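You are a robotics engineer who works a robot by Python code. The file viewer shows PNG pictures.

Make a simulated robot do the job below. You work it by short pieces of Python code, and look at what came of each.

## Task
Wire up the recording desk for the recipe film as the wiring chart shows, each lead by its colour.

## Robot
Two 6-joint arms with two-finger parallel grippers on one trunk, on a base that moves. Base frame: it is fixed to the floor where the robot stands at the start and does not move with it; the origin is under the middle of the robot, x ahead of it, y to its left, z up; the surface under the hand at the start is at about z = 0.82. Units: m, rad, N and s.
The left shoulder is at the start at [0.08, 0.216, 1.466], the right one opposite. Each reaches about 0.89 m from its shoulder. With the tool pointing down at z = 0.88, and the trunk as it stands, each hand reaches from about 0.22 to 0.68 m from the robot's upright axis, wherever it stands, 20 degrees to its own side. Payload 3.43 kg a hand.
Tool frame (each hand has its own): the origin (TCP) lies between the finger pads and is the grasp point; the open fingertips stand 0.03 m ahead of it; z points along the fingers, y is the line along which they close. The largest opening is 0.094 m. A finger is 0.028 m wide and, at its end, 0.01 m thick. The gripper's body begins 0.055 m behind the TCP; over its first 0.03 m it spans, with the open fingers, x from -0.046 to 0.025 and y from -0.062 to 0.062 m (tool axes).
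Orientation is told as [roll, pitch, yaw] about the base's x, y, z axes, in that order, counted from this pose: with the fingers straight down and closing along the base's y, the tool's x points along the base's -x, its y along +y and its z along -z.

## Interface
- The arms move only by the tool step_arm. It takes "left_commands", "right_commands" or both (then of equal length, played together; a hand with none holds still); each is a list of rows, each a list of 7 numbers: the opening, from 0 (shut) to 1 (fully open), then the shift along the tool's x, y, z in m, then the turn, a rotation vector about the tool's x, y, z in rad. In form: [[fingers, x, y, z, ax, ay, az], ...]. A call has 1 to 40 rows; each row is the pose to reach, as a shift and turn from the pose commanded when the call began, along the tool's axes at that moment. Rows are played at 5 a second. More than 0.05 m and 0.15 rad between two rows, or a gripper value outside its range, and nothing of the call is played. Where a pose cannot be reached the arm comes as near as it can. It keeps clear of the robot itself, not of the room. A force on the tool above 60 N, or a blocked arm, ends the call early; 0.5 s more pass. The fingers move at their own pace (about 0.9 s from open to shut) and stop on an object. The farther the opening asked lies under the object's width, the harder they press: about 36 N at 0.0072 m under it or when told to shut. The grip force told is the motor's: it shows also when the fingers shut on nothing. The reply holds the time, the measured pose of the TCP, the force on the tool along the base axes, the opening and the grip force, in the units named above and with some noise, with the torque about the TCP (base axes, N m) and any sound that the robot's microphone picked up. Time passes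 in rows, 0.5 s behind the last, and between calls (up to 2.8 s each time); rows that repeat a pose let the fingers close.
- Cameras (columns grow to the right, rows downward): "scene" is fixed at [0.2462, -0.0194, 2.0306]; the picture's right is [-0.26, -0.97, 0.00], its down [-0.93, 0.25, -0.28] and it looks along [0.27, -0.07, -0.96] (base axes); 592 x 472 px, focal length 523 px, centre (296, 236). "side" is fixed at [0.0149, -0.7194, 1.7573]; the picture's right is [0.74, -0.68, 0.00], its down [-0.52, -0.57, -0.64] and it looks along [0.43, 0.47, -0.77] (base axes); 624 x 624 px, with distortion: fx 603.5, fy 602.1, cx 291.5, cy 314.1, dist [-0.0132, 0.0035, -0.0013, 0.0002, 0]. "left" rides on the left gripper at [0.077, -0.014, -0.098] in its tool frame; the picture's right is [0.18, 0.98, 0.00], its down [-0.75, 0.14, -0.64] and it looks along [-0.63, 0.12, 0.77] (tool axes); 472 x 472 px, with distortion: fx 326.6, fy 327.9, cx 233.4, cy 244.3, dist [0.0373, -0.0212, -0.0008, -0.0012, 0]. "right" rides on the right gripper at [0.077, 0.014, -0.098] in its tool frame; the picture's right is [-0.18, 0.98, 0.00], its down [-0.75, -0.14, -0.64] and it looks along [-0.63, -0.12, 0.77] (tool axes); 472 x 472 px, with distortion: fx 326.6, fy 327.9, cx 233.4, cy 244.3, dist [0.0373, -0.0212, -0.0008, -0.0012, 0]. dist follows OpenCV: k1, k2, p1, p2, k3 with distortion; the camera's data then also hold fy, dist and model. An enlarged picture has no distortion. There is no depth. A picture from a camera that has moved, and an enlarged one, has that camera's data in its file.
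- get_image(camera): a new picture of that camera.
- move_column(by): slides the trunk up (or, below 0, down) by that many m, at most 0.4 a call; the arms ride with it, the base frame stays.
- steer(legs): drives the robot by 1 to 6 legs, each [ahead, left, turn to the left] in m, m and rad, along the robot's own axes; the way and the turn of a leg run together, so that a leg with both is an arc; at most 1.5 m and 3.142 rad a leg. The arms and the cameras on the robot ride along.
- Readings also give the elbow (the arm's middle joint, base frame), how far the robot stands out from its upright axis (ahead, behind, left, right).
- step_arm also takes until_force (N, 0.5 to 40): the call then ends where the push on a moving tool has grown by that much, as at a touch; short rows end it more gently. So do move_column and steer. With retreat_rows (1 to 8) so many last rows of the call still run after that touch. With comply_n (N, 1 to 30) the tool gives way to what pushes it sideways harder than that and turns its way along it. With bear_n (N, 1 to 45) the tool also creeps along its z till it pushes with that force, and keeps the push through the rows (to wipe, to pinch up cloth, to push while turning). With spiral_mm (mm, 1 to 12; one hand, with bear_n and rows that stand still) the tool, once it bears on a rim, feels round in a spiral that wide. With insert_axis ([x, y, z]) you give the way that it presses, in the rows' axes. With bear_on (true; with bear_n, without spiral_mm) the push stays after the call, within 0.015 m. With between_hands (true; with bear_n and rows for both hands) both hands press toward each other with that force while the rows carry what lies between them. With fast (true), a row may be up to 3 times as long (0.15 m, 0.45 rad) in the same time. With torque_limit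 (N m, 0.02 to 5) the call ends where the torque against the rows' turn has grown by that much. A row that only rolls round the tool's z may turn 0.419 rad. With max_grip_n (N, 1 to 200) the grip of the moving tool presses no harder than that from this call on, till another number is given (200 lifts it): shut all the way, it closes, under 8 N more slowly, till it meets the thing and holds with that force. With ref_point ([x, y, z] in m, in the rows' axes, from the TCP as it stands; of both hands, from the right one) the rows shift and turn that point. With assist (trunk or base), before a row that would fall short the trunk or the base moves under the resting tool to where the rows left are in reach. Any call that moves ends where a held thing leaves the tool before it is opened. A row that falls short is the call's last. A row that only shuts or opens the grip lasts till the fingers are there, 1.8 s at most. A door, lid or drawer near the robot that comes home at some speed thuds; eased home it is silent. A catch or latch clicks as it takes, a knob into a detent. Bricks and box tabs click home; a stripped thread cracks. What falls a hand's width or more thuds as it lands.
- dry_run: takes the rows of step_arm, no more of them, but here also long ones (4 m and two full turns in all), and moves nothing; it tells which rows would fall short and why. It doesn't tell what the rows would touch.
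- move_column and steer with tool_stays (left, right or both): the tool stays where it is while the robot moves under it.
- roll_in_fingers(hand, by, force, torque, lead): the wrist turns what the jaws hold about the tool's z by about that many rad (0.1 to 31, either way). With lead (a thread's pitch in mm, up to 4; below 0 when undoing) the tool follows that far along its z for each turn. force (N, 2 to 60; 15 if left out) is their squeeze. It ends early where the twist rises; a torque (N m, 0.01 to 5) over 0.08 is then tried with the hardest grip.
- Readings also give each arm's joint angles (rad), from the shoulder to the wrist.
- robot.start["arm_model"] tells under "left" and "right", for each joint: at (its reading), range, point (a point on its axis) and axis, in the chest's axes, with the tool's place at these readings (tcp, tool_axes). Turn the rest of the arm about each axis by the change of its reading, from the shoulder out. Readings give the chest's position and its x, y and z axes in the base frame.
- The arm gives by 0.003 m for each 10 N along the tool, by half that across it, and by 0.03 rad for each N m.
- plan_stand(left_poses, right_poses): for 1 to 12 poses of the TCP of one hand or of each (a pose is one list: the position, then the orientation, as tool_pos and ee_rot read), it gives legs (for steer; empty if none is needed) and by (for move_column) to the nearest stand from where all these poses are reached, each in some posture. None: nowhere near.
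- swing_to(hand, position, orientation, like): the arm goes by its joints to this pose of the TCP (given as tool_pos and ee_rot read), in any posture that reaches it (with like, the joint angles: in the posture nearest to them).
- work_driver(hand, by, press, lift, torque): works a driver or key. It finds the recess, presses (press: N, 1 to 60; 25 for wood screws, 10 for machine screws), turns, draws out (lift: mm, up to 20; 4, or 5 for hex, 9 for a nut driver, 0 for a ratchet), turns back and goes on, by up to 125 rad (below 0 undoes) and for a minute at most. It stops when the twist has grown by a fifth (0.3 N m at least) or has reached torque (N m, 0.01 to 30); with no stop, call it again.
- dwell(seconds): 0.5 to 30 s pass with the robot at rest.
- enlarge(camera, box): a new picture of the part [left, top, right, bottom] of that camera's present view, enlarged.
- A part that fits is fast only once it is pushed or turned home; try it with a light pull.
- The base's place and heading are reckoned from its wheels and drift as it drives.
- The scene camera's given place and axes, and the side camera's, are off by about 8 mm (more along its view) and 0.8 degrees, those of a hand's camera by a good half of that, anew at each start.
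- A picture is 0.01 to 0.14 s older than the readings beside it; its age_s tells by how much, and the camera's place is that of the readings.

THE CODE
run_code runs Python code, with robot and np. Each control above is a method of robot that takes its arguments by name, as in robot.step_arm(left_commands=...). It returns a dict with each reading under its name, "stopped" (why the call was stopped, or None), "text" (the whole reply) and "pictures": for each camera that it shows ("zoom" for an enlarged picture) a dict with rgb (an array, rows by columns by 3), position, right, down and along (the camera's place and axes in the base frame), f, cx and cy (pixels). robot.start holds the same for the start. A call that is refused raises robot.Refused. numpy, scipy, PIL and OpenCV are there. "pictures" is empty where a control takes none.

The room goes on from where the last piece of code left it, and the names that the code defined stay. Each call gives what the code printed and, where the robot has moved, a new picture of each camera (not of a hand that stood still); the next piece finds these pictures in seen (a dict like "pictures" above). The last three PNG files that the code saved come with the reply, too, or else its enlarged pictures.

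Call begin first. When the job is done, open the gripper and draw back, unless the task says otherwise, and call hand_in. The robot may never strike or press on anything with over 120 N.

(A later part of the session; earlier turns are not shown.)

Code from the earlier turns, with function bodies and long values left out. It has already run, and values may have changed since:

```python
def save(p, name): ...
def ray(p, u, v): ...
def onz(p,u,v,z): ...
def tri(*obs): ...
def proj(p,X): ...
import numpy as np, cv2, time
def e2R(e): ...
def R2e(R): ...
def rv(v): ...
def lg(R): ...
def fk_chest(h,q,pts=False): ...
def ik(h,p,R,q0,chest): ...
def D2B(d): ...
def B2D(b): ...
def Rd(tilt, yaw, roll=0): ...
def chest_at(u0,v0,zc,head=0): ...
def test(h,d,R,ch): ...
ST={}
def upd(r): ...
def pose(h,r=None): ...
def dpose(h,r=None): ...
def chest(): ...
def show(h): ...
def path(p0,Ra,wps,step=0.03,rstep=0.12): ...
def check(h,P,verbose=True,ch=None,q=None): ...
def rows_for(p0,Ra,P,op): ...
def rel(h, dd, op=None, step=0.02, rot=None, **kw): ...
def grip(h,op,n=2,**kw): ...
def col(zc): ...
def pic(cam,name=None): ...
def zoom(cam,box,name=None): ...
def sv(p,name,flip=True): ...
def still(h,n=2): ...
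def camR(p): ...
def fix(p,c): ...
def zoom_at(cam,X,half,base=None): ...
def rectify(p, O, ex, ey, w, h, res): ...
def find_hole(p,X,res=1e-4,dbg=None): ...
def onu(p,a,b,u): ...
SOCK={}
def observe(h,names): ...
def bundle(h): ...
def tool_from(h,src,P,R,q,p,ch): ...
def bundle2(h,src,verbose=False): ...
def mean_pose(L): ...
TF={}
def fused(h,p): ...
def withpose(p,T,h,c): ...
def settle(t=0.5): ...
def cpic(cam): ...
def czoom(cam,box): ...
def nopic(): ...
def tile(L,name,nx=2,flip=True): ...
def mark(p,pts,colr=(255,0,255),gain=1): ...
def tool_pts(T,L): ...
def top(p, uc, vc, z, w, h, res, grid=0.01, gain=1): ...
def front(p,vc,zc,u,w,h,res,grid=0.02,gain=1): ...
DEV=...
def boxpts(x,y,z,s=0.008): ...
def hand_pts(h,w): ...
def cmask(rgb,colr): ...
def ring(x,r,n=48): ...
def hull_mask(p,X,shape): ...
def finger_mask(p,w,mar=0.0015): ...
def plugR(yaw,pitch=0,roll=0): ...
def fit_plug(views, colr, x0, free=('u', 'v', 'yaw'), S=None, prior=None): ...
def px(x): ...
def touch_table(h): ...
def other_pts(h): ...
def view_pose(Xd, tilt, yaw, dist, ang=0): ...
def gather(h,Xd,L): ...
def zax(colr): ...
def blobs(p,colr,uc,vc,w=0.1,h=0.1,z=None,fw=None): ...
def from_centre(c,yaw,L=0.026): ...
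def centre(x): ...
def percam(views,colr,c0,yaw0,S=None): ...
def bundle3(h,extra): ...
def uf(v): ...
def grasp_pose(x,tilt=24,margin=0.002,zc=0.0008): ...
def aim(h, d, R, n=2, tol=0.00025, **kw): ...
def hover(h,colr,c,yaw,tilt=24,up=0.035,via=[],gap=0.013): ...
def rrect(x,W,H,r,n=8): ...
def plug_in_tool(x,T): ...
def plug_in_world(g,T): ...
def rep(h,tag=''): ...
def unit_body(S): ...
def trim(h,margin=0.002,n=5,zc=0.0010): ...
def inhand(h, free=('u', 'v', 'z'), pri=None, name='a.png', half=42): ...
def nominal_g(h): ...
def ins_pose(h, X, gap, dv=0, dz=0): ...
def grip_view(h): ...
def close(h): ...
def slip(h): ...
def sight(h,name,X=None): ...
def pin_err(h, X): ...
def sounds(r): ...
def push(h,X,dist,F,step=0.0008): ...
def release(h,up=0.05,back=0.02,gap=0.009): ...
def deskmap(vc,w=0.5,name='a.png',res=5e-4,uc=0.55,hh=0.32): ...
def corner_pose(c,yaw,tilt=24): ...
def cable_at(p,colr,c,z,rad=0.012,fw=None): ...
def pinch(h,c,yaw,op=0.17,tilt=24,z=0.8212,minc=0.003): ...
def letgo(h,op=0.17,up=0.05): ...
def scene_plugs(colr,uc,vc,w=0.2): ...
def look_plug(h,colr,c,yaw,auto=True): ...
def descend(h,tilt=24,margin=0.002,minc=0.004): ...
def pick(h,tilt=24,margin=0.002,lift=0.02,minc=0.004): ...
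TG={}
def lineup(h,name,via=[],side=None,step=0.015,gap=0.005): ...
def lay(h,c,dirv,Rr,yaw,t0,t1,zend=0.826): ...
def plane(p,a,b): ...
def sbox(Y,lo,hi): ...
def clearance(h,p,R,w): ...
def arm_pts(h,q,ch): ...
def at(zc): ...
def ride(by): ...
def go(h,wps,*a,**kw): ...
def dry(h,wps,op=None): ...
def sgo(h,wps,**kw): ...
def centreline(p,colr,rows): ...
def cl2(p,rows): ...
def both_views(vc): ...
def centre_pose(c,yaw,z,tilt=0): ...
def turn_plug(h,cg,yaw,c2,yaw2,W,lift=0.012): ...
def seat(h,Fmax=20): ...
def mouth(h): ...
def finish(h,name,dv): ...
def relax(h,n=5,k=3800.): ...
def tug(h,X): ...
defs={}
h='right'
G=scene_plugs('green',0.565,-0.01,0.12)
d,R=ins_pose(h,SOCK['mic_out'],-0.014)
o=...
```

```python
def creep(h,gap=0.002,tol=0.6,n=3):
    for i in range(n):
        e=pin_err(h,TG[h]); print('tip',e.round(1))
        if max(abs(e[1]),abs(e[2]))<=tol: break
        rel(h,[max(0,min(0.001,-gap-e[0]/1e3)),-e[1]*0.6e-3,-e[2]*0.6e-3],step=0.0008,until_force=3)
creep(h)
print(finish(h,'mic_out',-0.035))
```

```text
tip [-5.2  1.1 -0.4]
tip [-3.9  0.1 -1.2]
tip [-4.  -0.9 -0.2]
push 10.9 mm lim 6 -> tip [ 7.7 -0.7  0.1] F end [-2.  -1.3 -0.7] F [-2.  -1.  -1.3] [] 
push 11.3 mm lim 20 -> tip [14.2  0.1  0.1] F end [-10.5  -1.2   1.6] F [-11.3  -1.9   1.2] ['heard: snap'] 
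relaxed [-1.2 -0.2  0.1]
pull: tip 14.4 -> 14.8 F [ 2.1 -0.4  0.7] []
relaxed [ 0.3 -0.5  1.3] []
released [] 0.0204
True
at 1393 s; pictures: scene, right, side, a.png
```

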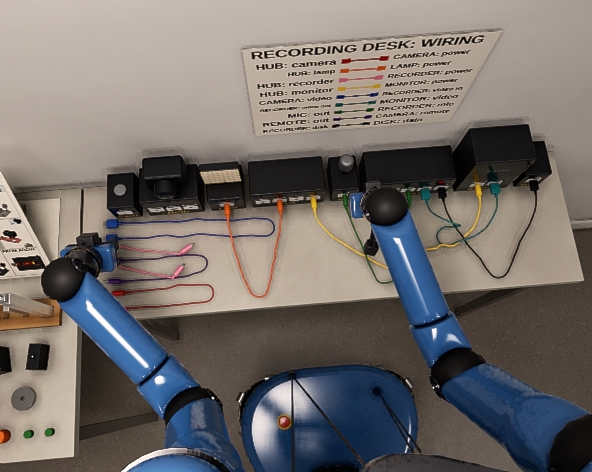

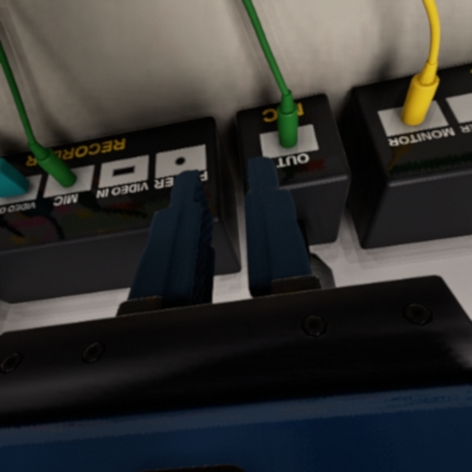

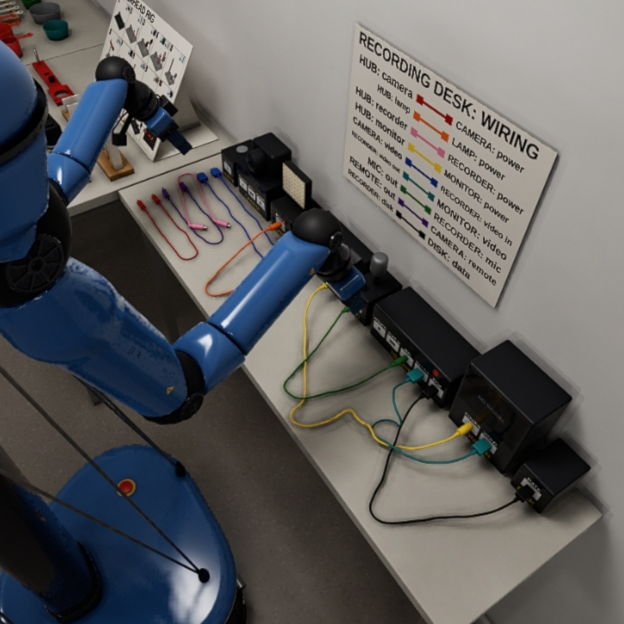

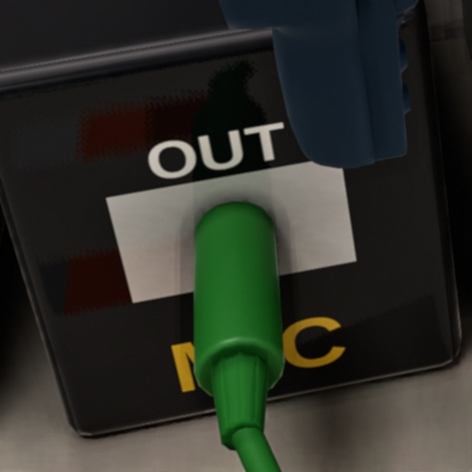

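```python
go('right',[(np.array([0.56,-0.25,0.99]),Rd(22,0))])
h='left'
go(h,[(np.array([0.56,0.43,0.96]),Rd(5,0))],op=0.3); settle(); A=cpic(h)
go(h,[(np.array([0.45,0.46,1.10]),Rd(25,0))]); settle()
sv(A,'b.png')
im,p=deskmap(0.22,0.56,'a.png',res=5e-4)
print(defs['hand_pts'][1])
```

```text
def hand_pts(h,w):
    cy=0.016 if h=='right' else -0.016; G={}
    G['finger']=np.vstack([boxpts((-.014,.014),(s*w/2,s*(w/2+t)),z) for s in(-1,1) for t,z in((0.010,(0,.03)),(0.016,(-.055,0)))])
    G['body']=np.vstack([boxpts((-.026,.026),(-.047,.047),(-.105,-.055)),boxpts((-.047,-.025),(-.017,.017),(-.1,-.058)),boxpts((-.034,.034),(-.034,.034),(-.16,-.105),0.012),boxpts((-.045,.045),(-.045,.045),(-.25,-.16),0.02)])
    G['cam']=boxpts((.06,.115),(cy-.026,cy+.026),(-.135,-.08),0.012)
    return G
at 1398 s; pictures: scene, right, left, side, b.png, a.png
```

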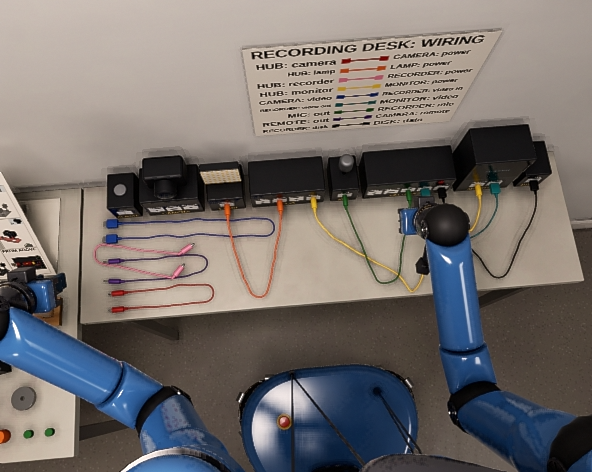

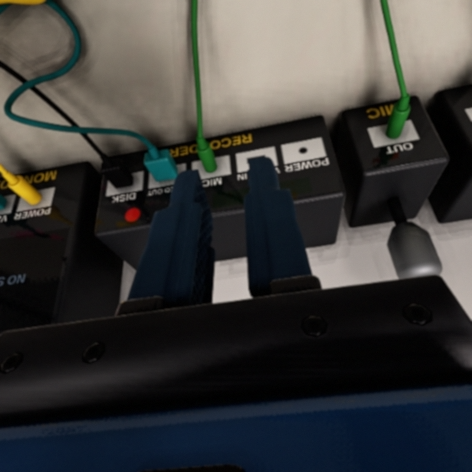

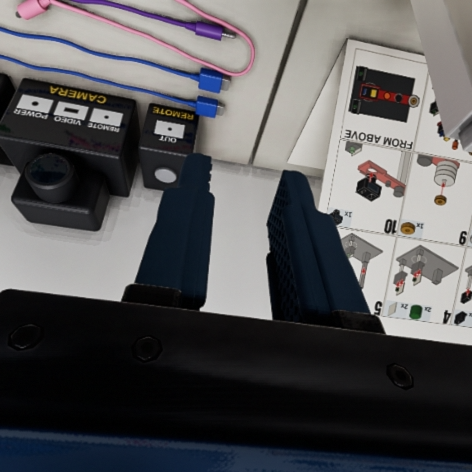

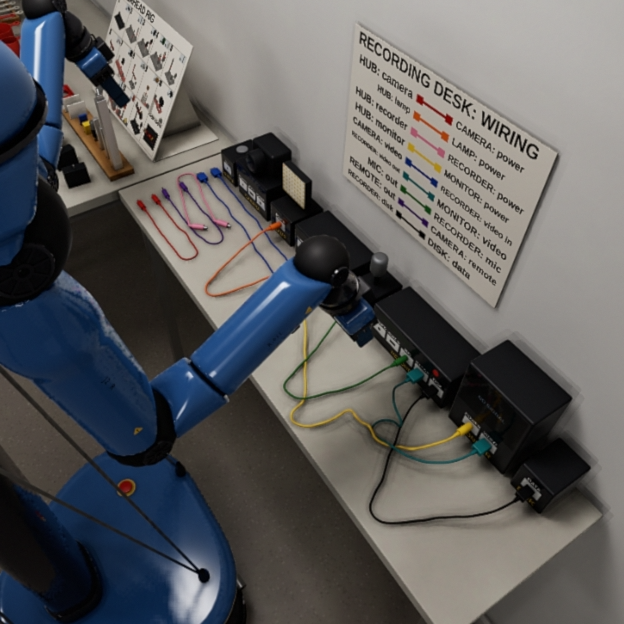

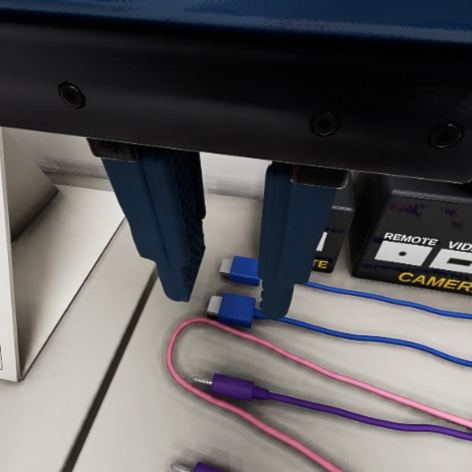

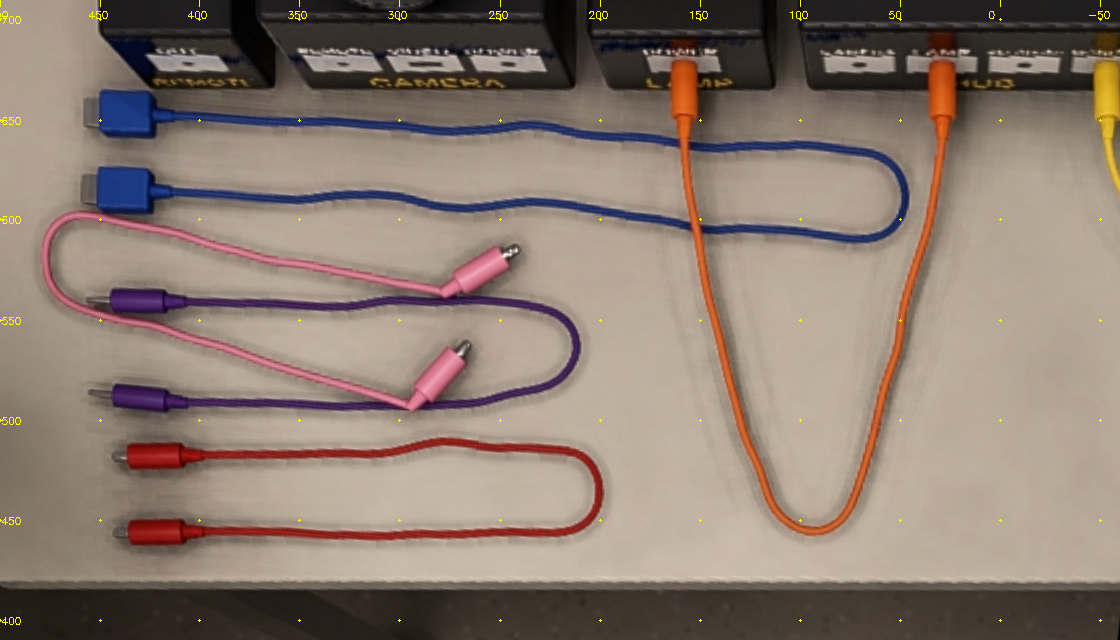

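```python
h='left'
go(h,[(np.array([0.50,0.36,1.06]),Rd(20,0))])
for yaw in (90,-90):
    d,R=centre_pose([0.612,0.123],yaw,0.8205,0); d2,_=centre_pose([0.612,0.058],yaw,0.8205,0)
    for zc in (1.44,1.38,1.34):
        q,e,m=ik(h,D2B(d2),R,np.array(ST[h+'_joint angles']),at(zc)); print(yaw,zc,round(e,4),round(m,2),q.round(2))
    print([c for c in clearance(h,D2B(d),R,0.058) if c[1:]!=('finger','table')][:4])
    print([c for c in clearance(h,D2B(d2),R,0.035) if c[1:]!=('finger','table')][:3])
```

```text
90 1.44 0.0001 0.53 [-0.17  0.4   0.    1.08  0.   -1.48  1.73]
90 1.38 0.0001 0.33 [-0.17  0.38  0.    1.3   0.   -1.68  1.73]
90 1.34 0.0 0.2 [-0.17  0.39  0.    1.42  0.   -1.8   1.73]
[(0.0068, 'finger', 'lamp'), (0.0083, 'body', 'hub'), (0.0097, 'body', 'lamp'), (0.0139, 'finger', 'hub')]
[(0.0084, 'body', 'hub'), (0.0189, 'finger', 'hub'), (0.0279, 'body', 'lamp')]
-90 1.44 0.0 0.53 [-0.17  0.4   0.    1.08  0.   -1.48 -1.41]
-90 1.38 0.0 0.33 [-0.17  0.38  0.    1.3   0.   -1.68 -1.41]
-90 1.34 0.0001 0.2 [-0.17  0.39  0.    1.42  0.   -1.8  -1.41]
[(0.0068, 'finger', 'lamp'), (0.0083, 'body', 'hub'), (0.0097, 'body', 'lamp'), (0.0139, 'finger', 'hub')]
[(0.0084, 'body', 'hub'), (0.0189, 'finger', 'hub'), (0.0279, 'body', 'lamp')]
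at 1400 s; pictures: scene, left, side
```

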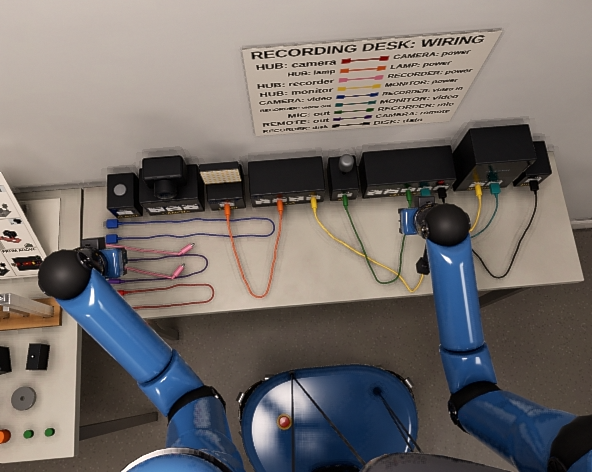

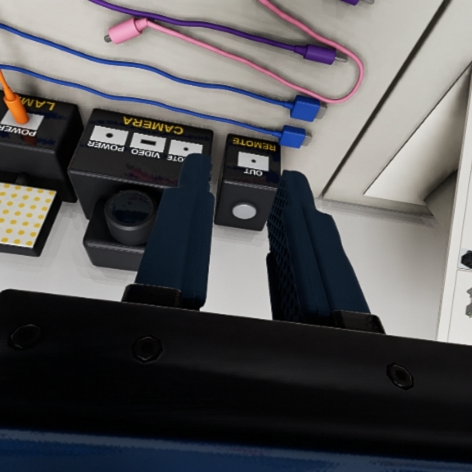

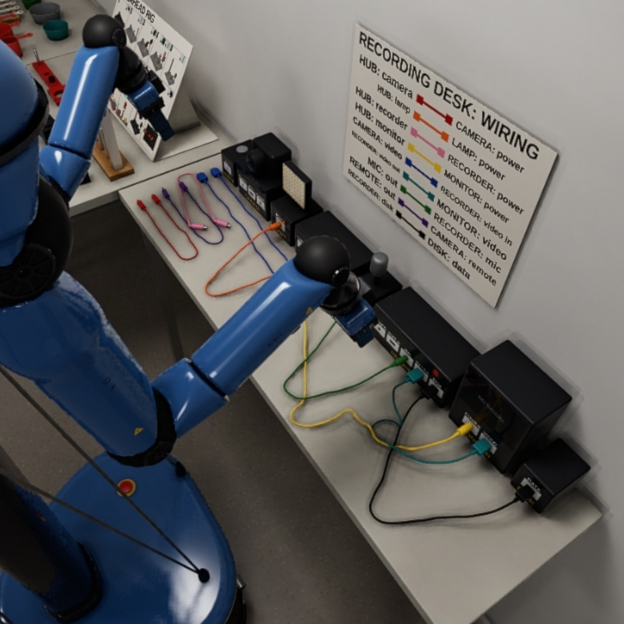

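```python
d,R=centre_pose([0.610,0.120],90,0.8205+0.055,0)
go(h,[(np.array([0.53,0.2,1.0]),Rd(8,45)),(np.array([0.57,0.12,0.94]),Rd(0,90)),(d,R)],op=0.60,minc=0.005); settle(); show(h)
p=cpic(h); w=ST[h+'_width']
for c in [(0.593,0.12),(0.636,0.115),(0.59,0.08),(0.633,0.08),(0.61,0.047)]:
    try: print(c,cable_at(p,'blue',c,0.822,fw=w))
    except Exception as e: print(c,'ERR',e)
sv(p,'a.png')
```

```text
left uvz [0.6096 0.1247 0.9053] tilt,yaw,roll [-0.6 90.  -0.1] F(desk) [ 0.3 -0.2  0.6] w 0.0562 g 0.0 q [-0.03  0.35  0.    1.33  0.01 -1.68  1.6 ] zc 1.4426 stop None
(0.593, 0.12) (array([0.5966, 0.1199]), np.float64(88.14006617498455))
(0.636, 0.115) (array([0.6382, 0.115 ]), np.float64(90.60534187716179))
(0.59, 0.08) (array([0.593 , 0.0796]), np.float64(83.25640089745814))
(0.633, 0.08) (array([0.637 , 0.0795]), np.float64(82.79440842757889))
(0.61, 0.047) ERR matmul: Input operand 1 has a mismatch in its core dimension 0, with gufunc signature (n?,k),(k,m?)->(n?,m?) (size 3 is different from 0)
at 1404 s; pictures: scene, left, side, a.png
```

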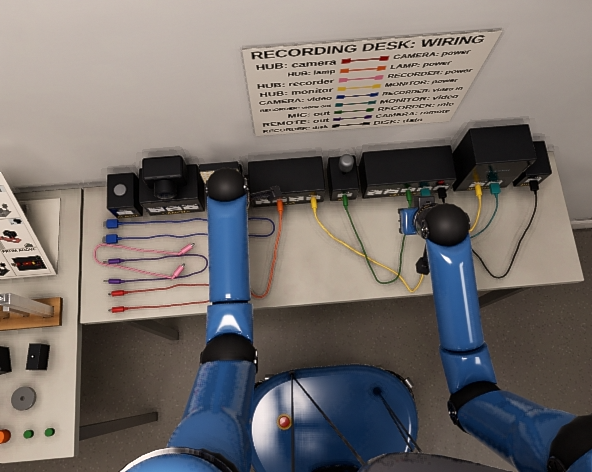

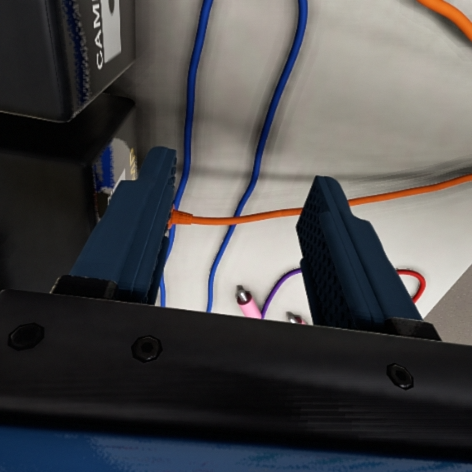

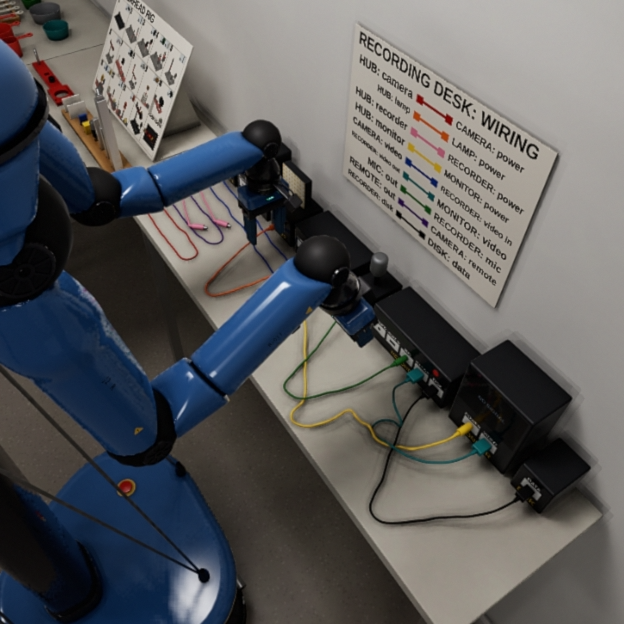

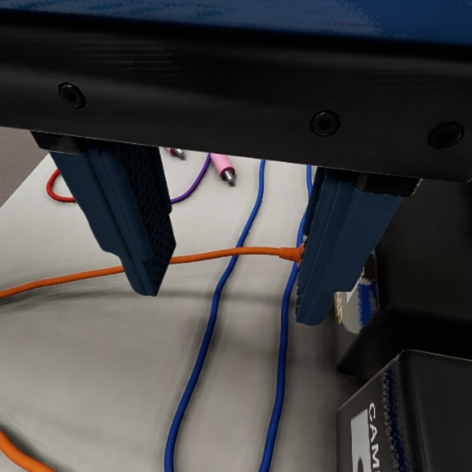

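```python
d,R=centre_pose([0.616,0.120],90,0.8205+0.045,0)
grip(h,0.57,1); aim(h,d,R,n=2,tol=0.0008); print(B2D(TF[h][0]))
d,R=centre_pose([0.616,0.120],90,0.8205+0.02,0); r=go(h,[(d,R)],step=0.004,minc=0.002,until_force=3); assert not r['stopped']
pinch(h,np.array([0.616,0.106]),90,op=0.57,tilt=0,z=0.8206,minc=0.002)
sv(cpic(h),'a.png'); show(h)
```

```text
[0.6156 0.1209 0.8958]
corner [0.6168 0.1063 0.8205] [-0.4, -0.19, 0.2]
pinch w 0.0069 12.8
left uvz [0.6182 0.121  0.8507] tilt,yaw,roll [ 0.2 89.9  0.2] F(desk) [-0.5 -0.7  0.9] w 0.0069 g 12.8 q [-0.04  0.4   0.    1.08 -0.   -1.48  1.61] zc 1.4417 stop None
at 1418 s; pictures: scene, left, side, a.png
```

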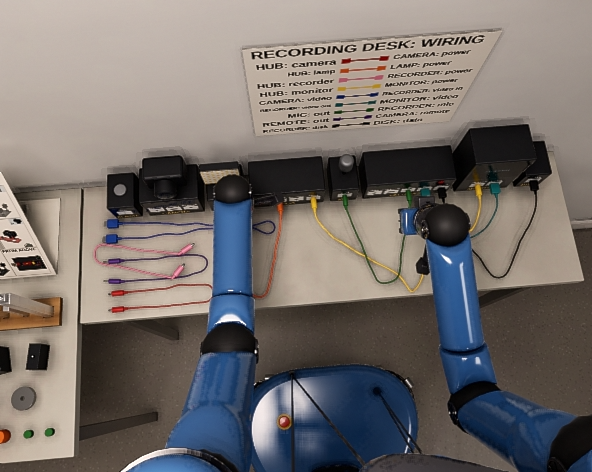

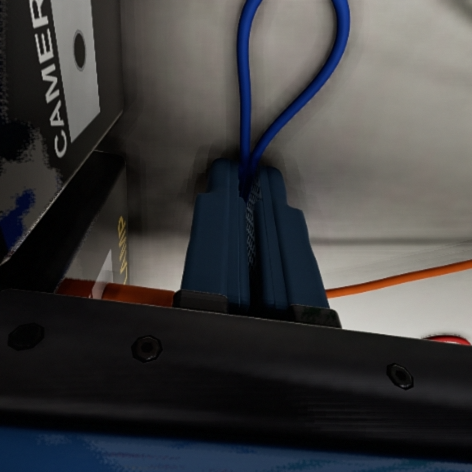

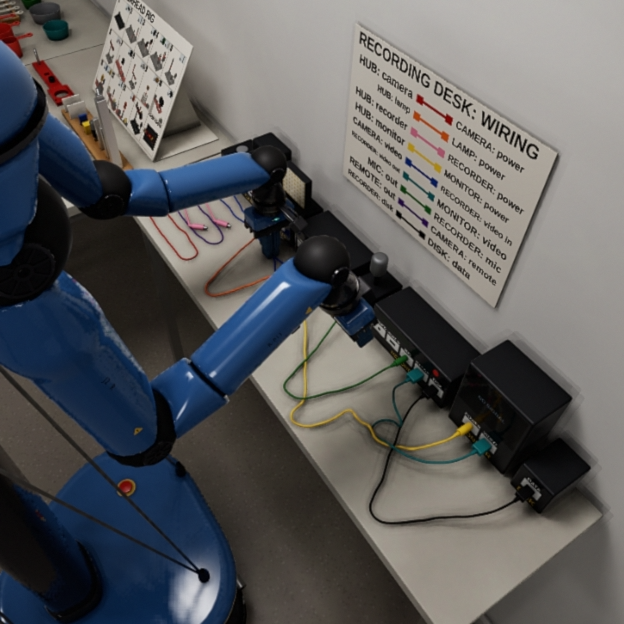

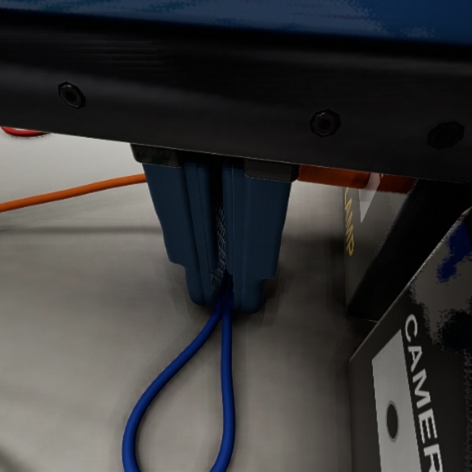

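```python
rel(h,[-0.002,0,0.003],step=0.003)
r=rel(h,[-0.008,-0.062,0],step=0.004,until_force=2.5); settle(); show(h); A=cpic(h)
rel(h,[0,0,-0.002],step=0.002,until_force=3)
grip(h,0.36,1,max_grip_n=200); rel(h,[0,0.006,0.02],step=0.005,until_force=3); settle(); B=cpic(h)
tile([A,B],'a.png')
```

```text
left uvz [0.6088 0.0584 0.8525] tilt,yaw,roll [ 0.1 89.9  0.1] F(desk) [ 0.  -0.1  0.2] w 0.0069 g 12.8 q [-0.17  0.39  0.    1.11  0.   -1.49  1.74] zc 1.4417 stop None
at 1427 s; pictures: scene, left, side, a.png
```

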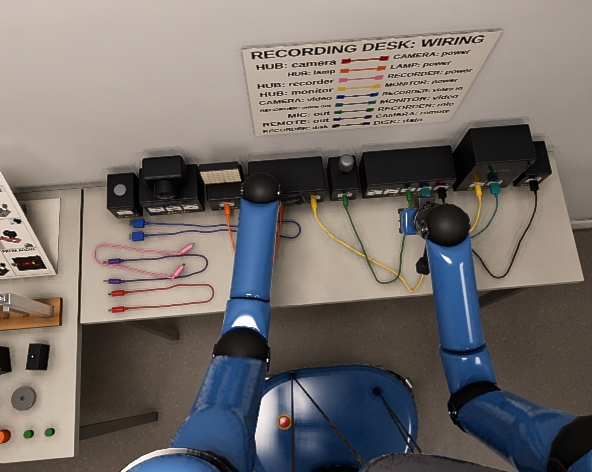

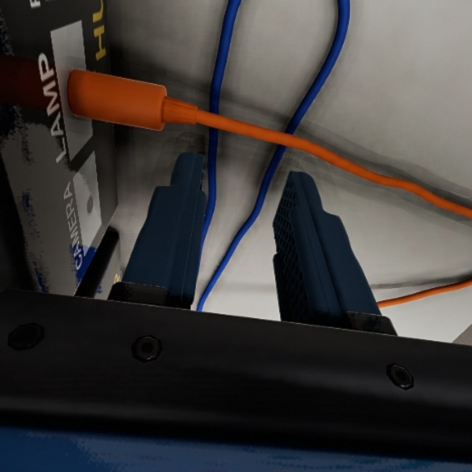

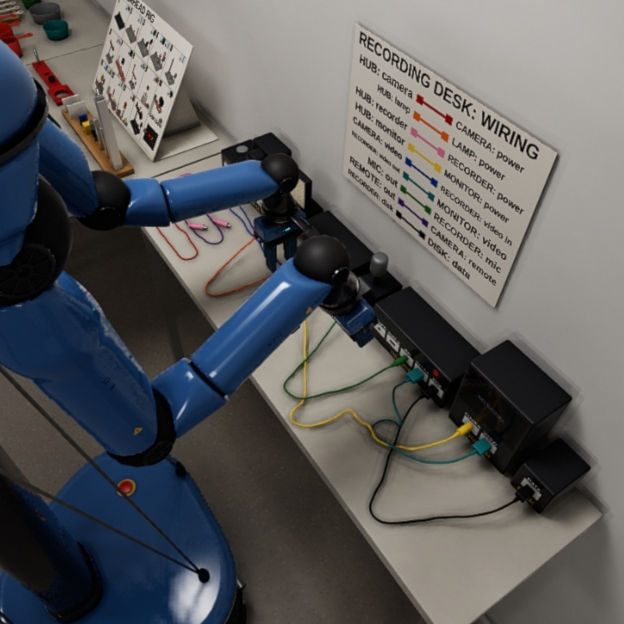

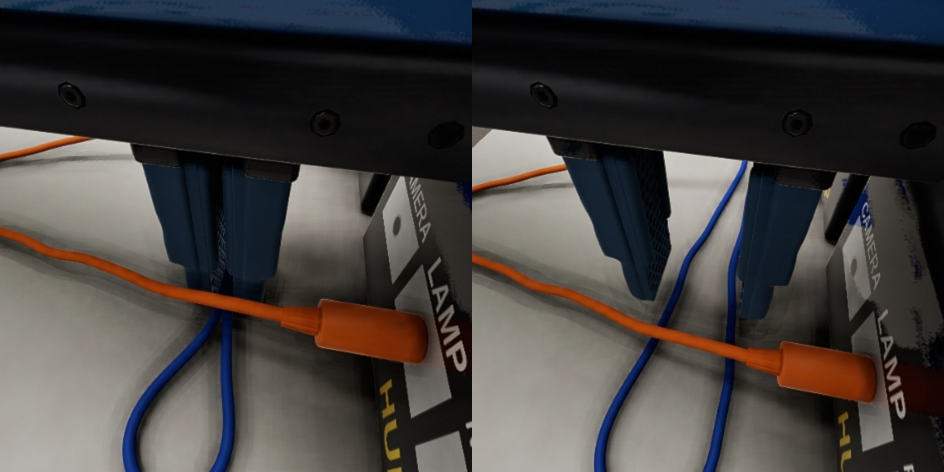

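```python
rel(h,[-0.005,0.005,0.05],step=0.01)
go(h,[(np.array([0.54,0.12,0.98]),Rd(5,70)),(np.array([0.50,0.36,1.03]),Rd(20,0))]); settle()
im,p=deskmap(0.17,0.56,'a.png',res=5e-4)
```

```text
at 1432 s; pictures: scene, left, side, a.png
```

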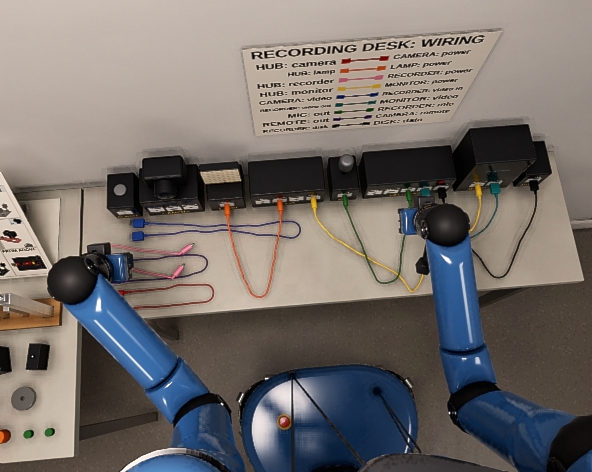

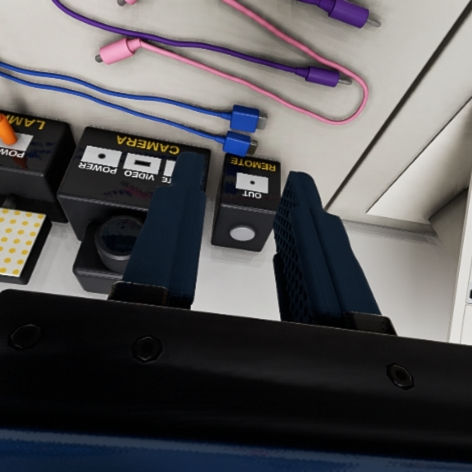

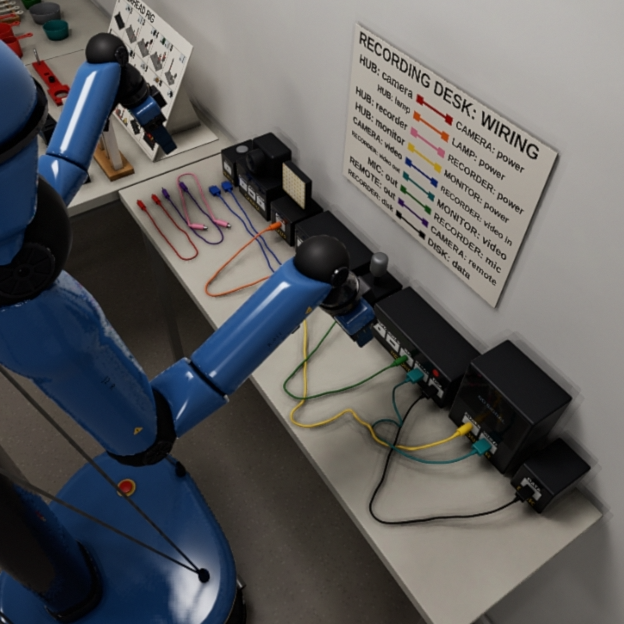

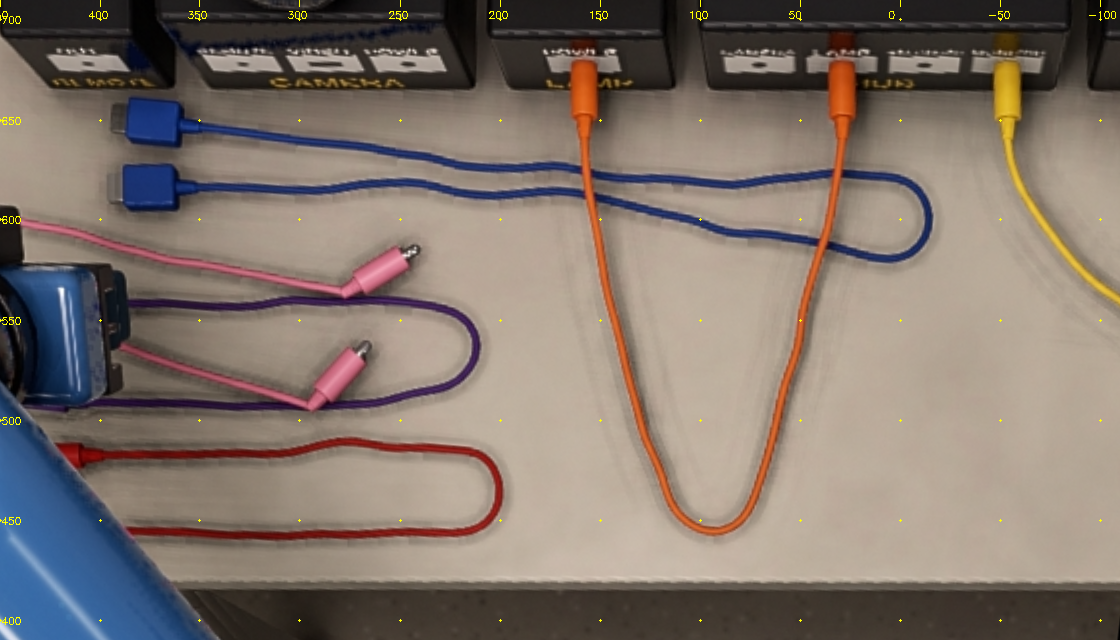

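```python
h='right'; col(1.40)
c=np.array([0.601,-0.0155])
d,R=centre_pose(c,0,0.8203+0.06,7)
go(h,[(np.array([0.56,-0.10,0.99]),Rd(12,0)),(d,R)],op=0.27); settle()
p=zoom_at(h,D2B([c[0],c[1],0.822]),90); w=ST[h+'_width']
for cc in [c,(0.581,0.004),(0.621,0.004)]:
    try: print(cable_at(p,'blue',cc,0.822,fw=w,rad=0.008))
    except Exception as e: print('ERR')
sv(p,'a.png'); show(h)
```

```text
(array([ 0.601 , -0.0146]), np.float64(177.6775831798519))
(array([0.5822, 0.0041]), np.float64(93.906448247368))
(array([0.6192, 0.0042]), np.float64(85.21445800124883))
right uvz [ 0.5974 -0.0123  0.9092] tilt,yaw,roll [7.  0.1 0.5] F(desk) [ 0.7 -0.3 -0.9] w 0.0256 g 0.1 q [-0.56  0.48  0.    1.26 -0.06 -1.63  0.56] zc 1.4005 stop None
at 1437 s; pictures: scene, right, side, a.png
```

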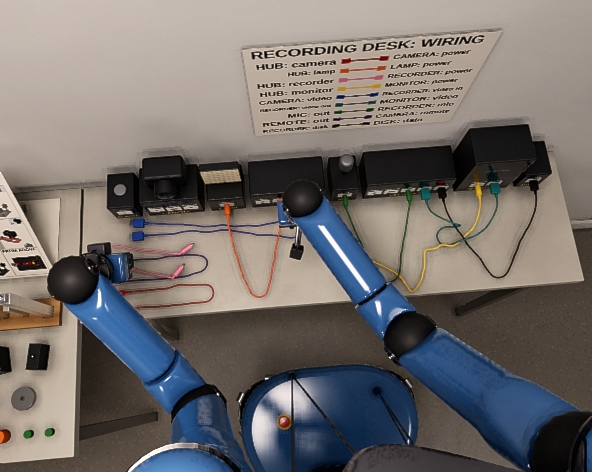

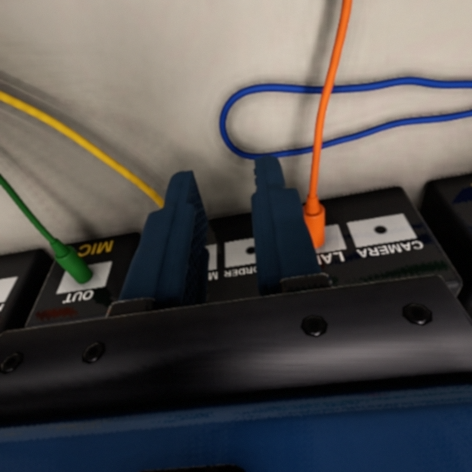

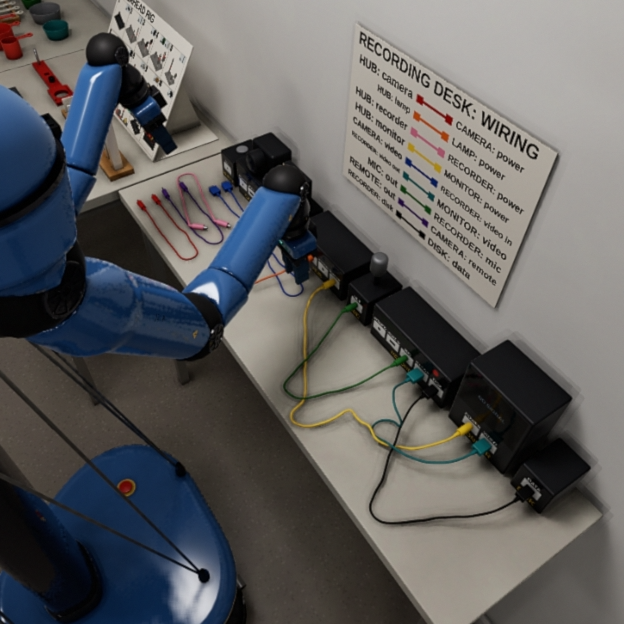

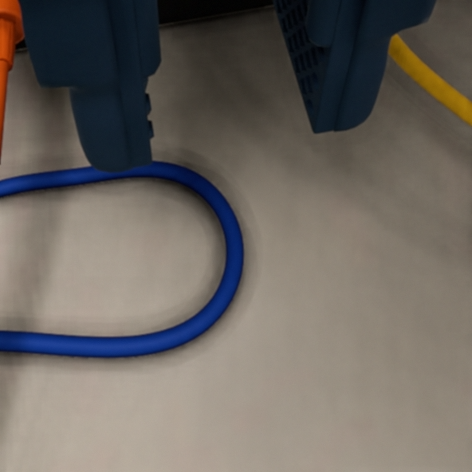

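```python
pinch(h,np.array([0.5868,-0.0108]),0,op=0.27,tilt=5,z=0.8203)
assert ST[h+'_width']>0.002
r=rel(h,[-0.008,-0.008,0.012],step=0.004,until_force=2.5); settle(); show(h)
```

```text
corner [ 0.5849 -0.0106  0.8206] [0.21, -0.23, 0.05]
pinch w 0.0033 16.1
right uvz [ 0.5889 -0.0185  0.8631] tilt,yaw,roll [4.9 0.1 0.2] F(desk) [ 0.5 -0.3  0.2] w 0.0033 g 15.9 q [-0.56  0.48  0.    1.13 -0.04 -1.53  0.56] zc 1.4005 stop None
at 1447 s; pictures: scene, right, side
```

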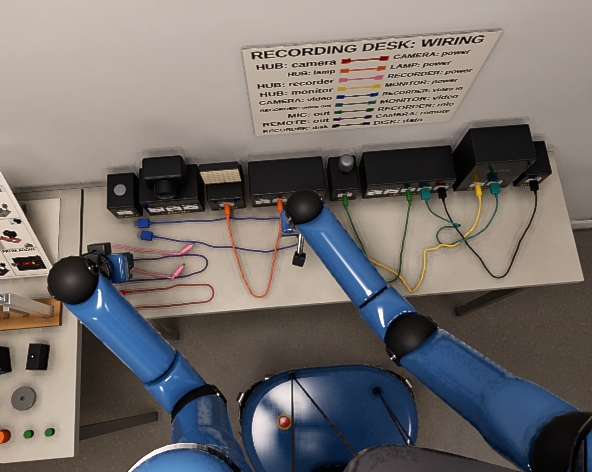

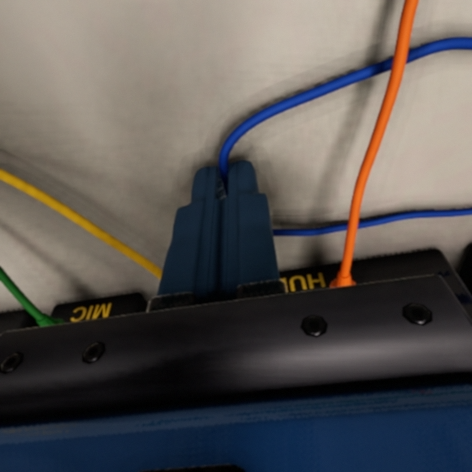

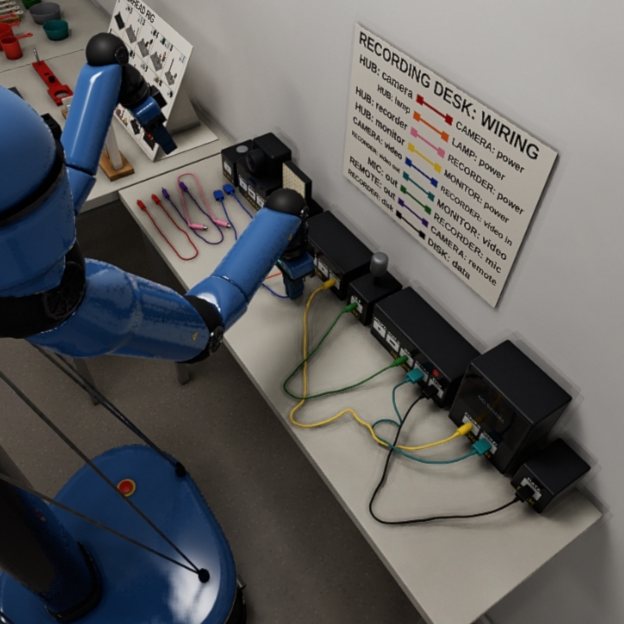

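```python
r=rel(h,[0.0,-0.018,0.024],step=0.005,until_force=2.5); assert not r['stopped']
r=rel(h,[0.003,-0.03,0.016],step=0.005,until_force=2.5); assert not r['stopped']
r=rel(h,[0.0,-0.11,0.0],step=0.005,until_force=2.5); settle(); show(h)
im,p=deskmap(0.07,0.56,'a.png',res=5e-4)
```

```text
right uvz [ 0.5906 -0.1753  0.9036] tilt,yaw,roll [4.9 0.1 0.2] F(desk) [ 0.  -0.7 -0.1] w 0.0033 g 16.2 q [-0.26  0.29  0.    1.53 -0.02 -1.74  0.26] zc 1.4005 stop None
at 1456 s; pictures: scene, right, side, a.png
```

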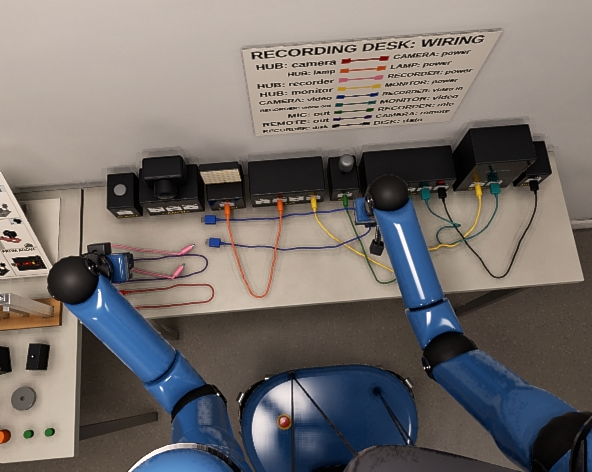

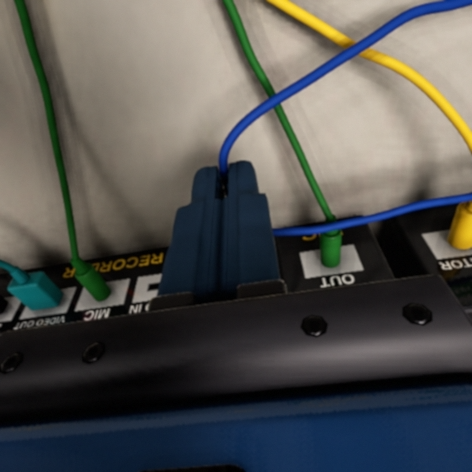

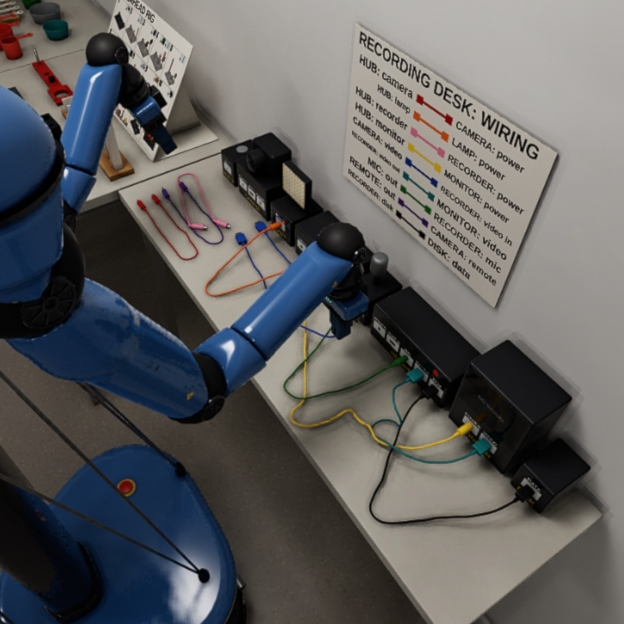

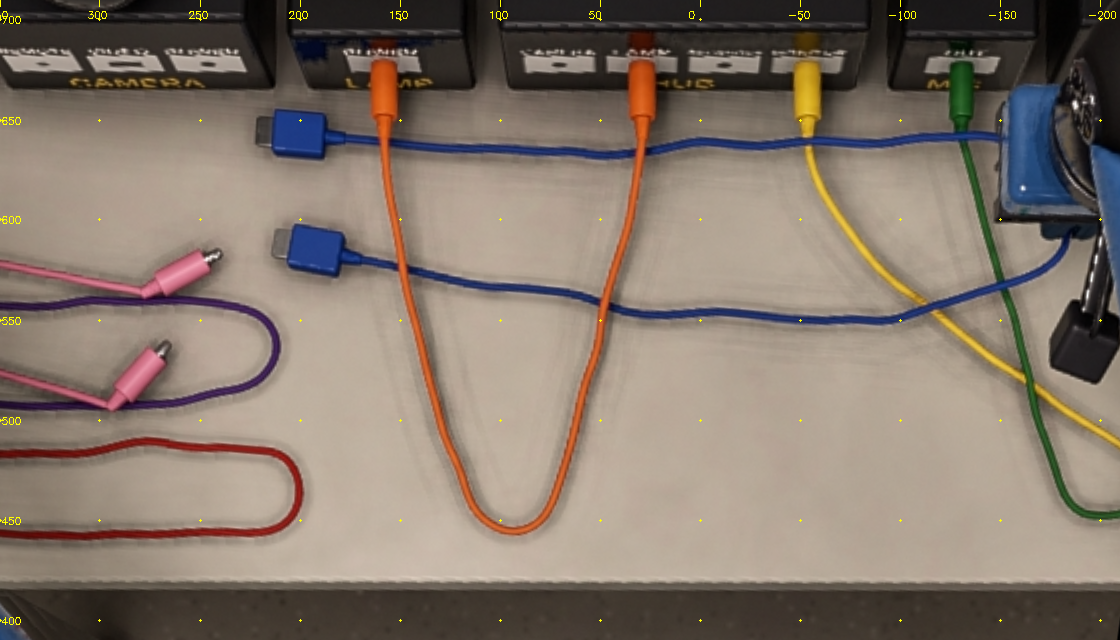

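```python
r=rel(h,[-0.075,-0.04,0.0],step=0.005,until_force=2.5); assert not r['stopped']
r=rel(h,[-0.02,-0.10,0.0],step=0.005,until_force=2.5); settle(); show(h)
im,p=deskmap(-0.08,0.56,'a.png',res=5e-4)
```

```text
right uvz [ 0.4949 -0.3156  0.9033] tilt,yaw,roll [4.9 0.1 0.2] F(desk) [-0.3 -0.4  0.3] w 0.0033 g 16.4 q [ 0.07 -0.01  0.    1.92  0.01 -1.82 -0.07] zc 1.4005 stop None
at 1465 s; pictures: scene, right, side, a.png
```

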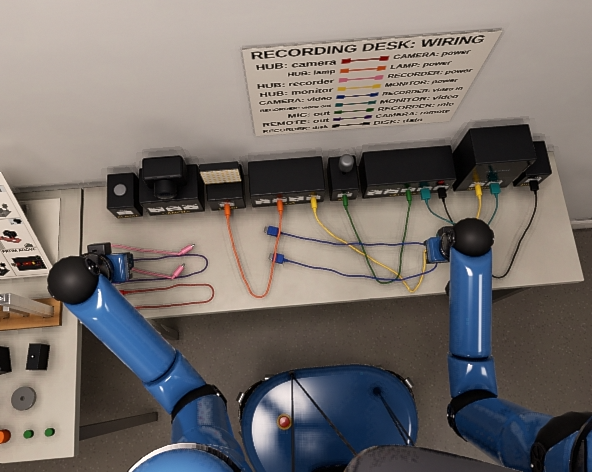

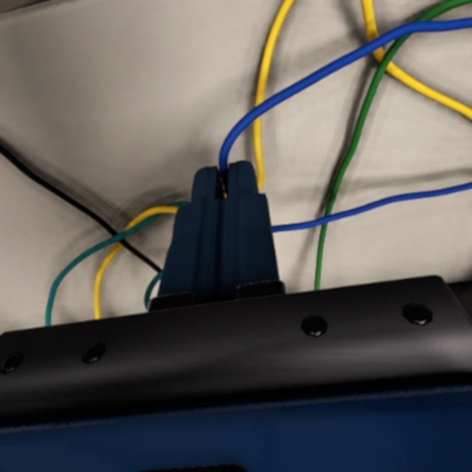

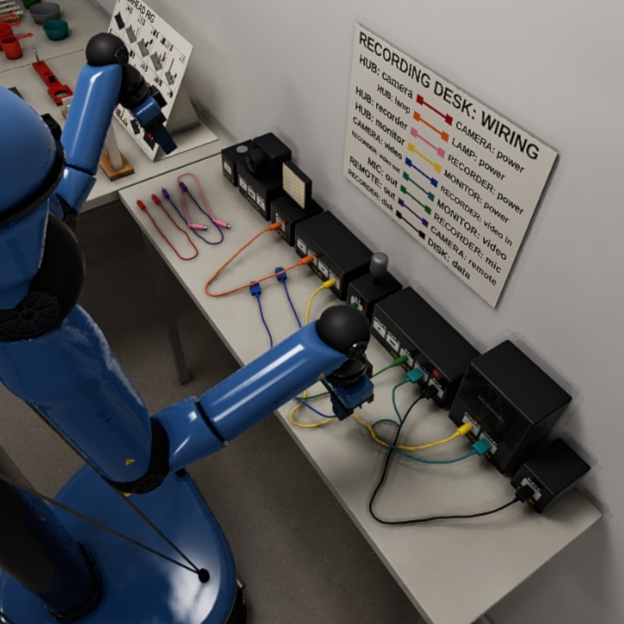

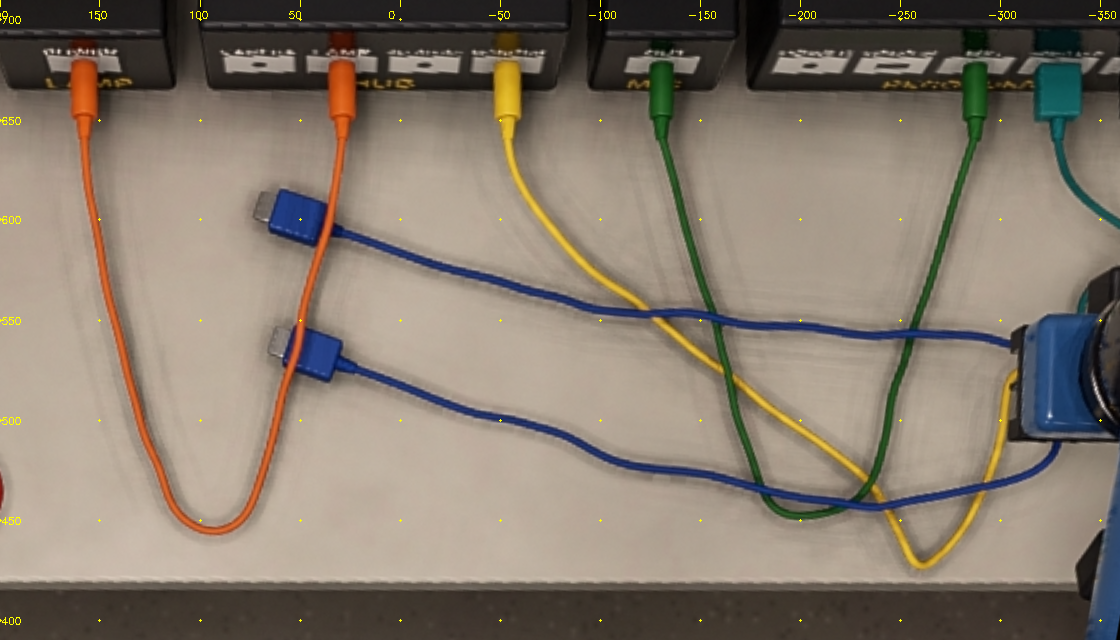

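```python
r=rel(h,[-0.005,-0.056,-0.005],step=0.005,until_force=2.5); assert not r['stopped']
settle(); A=cpic(h)
r=rel(h,[0,0,-0.028],step=0.004,until_force=2); 
grip(h,0.3,1,max_grip_n=200); rel(h,[0,0.004,0.04],step=0.008); settle(); show(h); tile([A,cpic(h)],'b.png')
im,p=deskmap(-0.18,0.6,'a.png',res=5e-4)
G=scene_plugs('blue',0.55,-0.01,0.18)
```

```text
right uvz [ 0.4891 -0.3668  0.909 ] tilt,yaw,roll [4.9 0.1 0.2] F(desk) [-0.8 -0.3 -0.1] w 0.0285 g 0.0 q [ 0.22  0.    0.    1.93  0.02 -1.85 -0.21] zc 1.4005 stop None
blue [ 0.5791 -0.0009  0.8258] yaw 70.1 inl 0.86
blue [ 0.5149 -0.004   0.8258] yaw 73.3 inl 0.87
at 1473 s; pictures: scene, right, side, b.png, a.png
```

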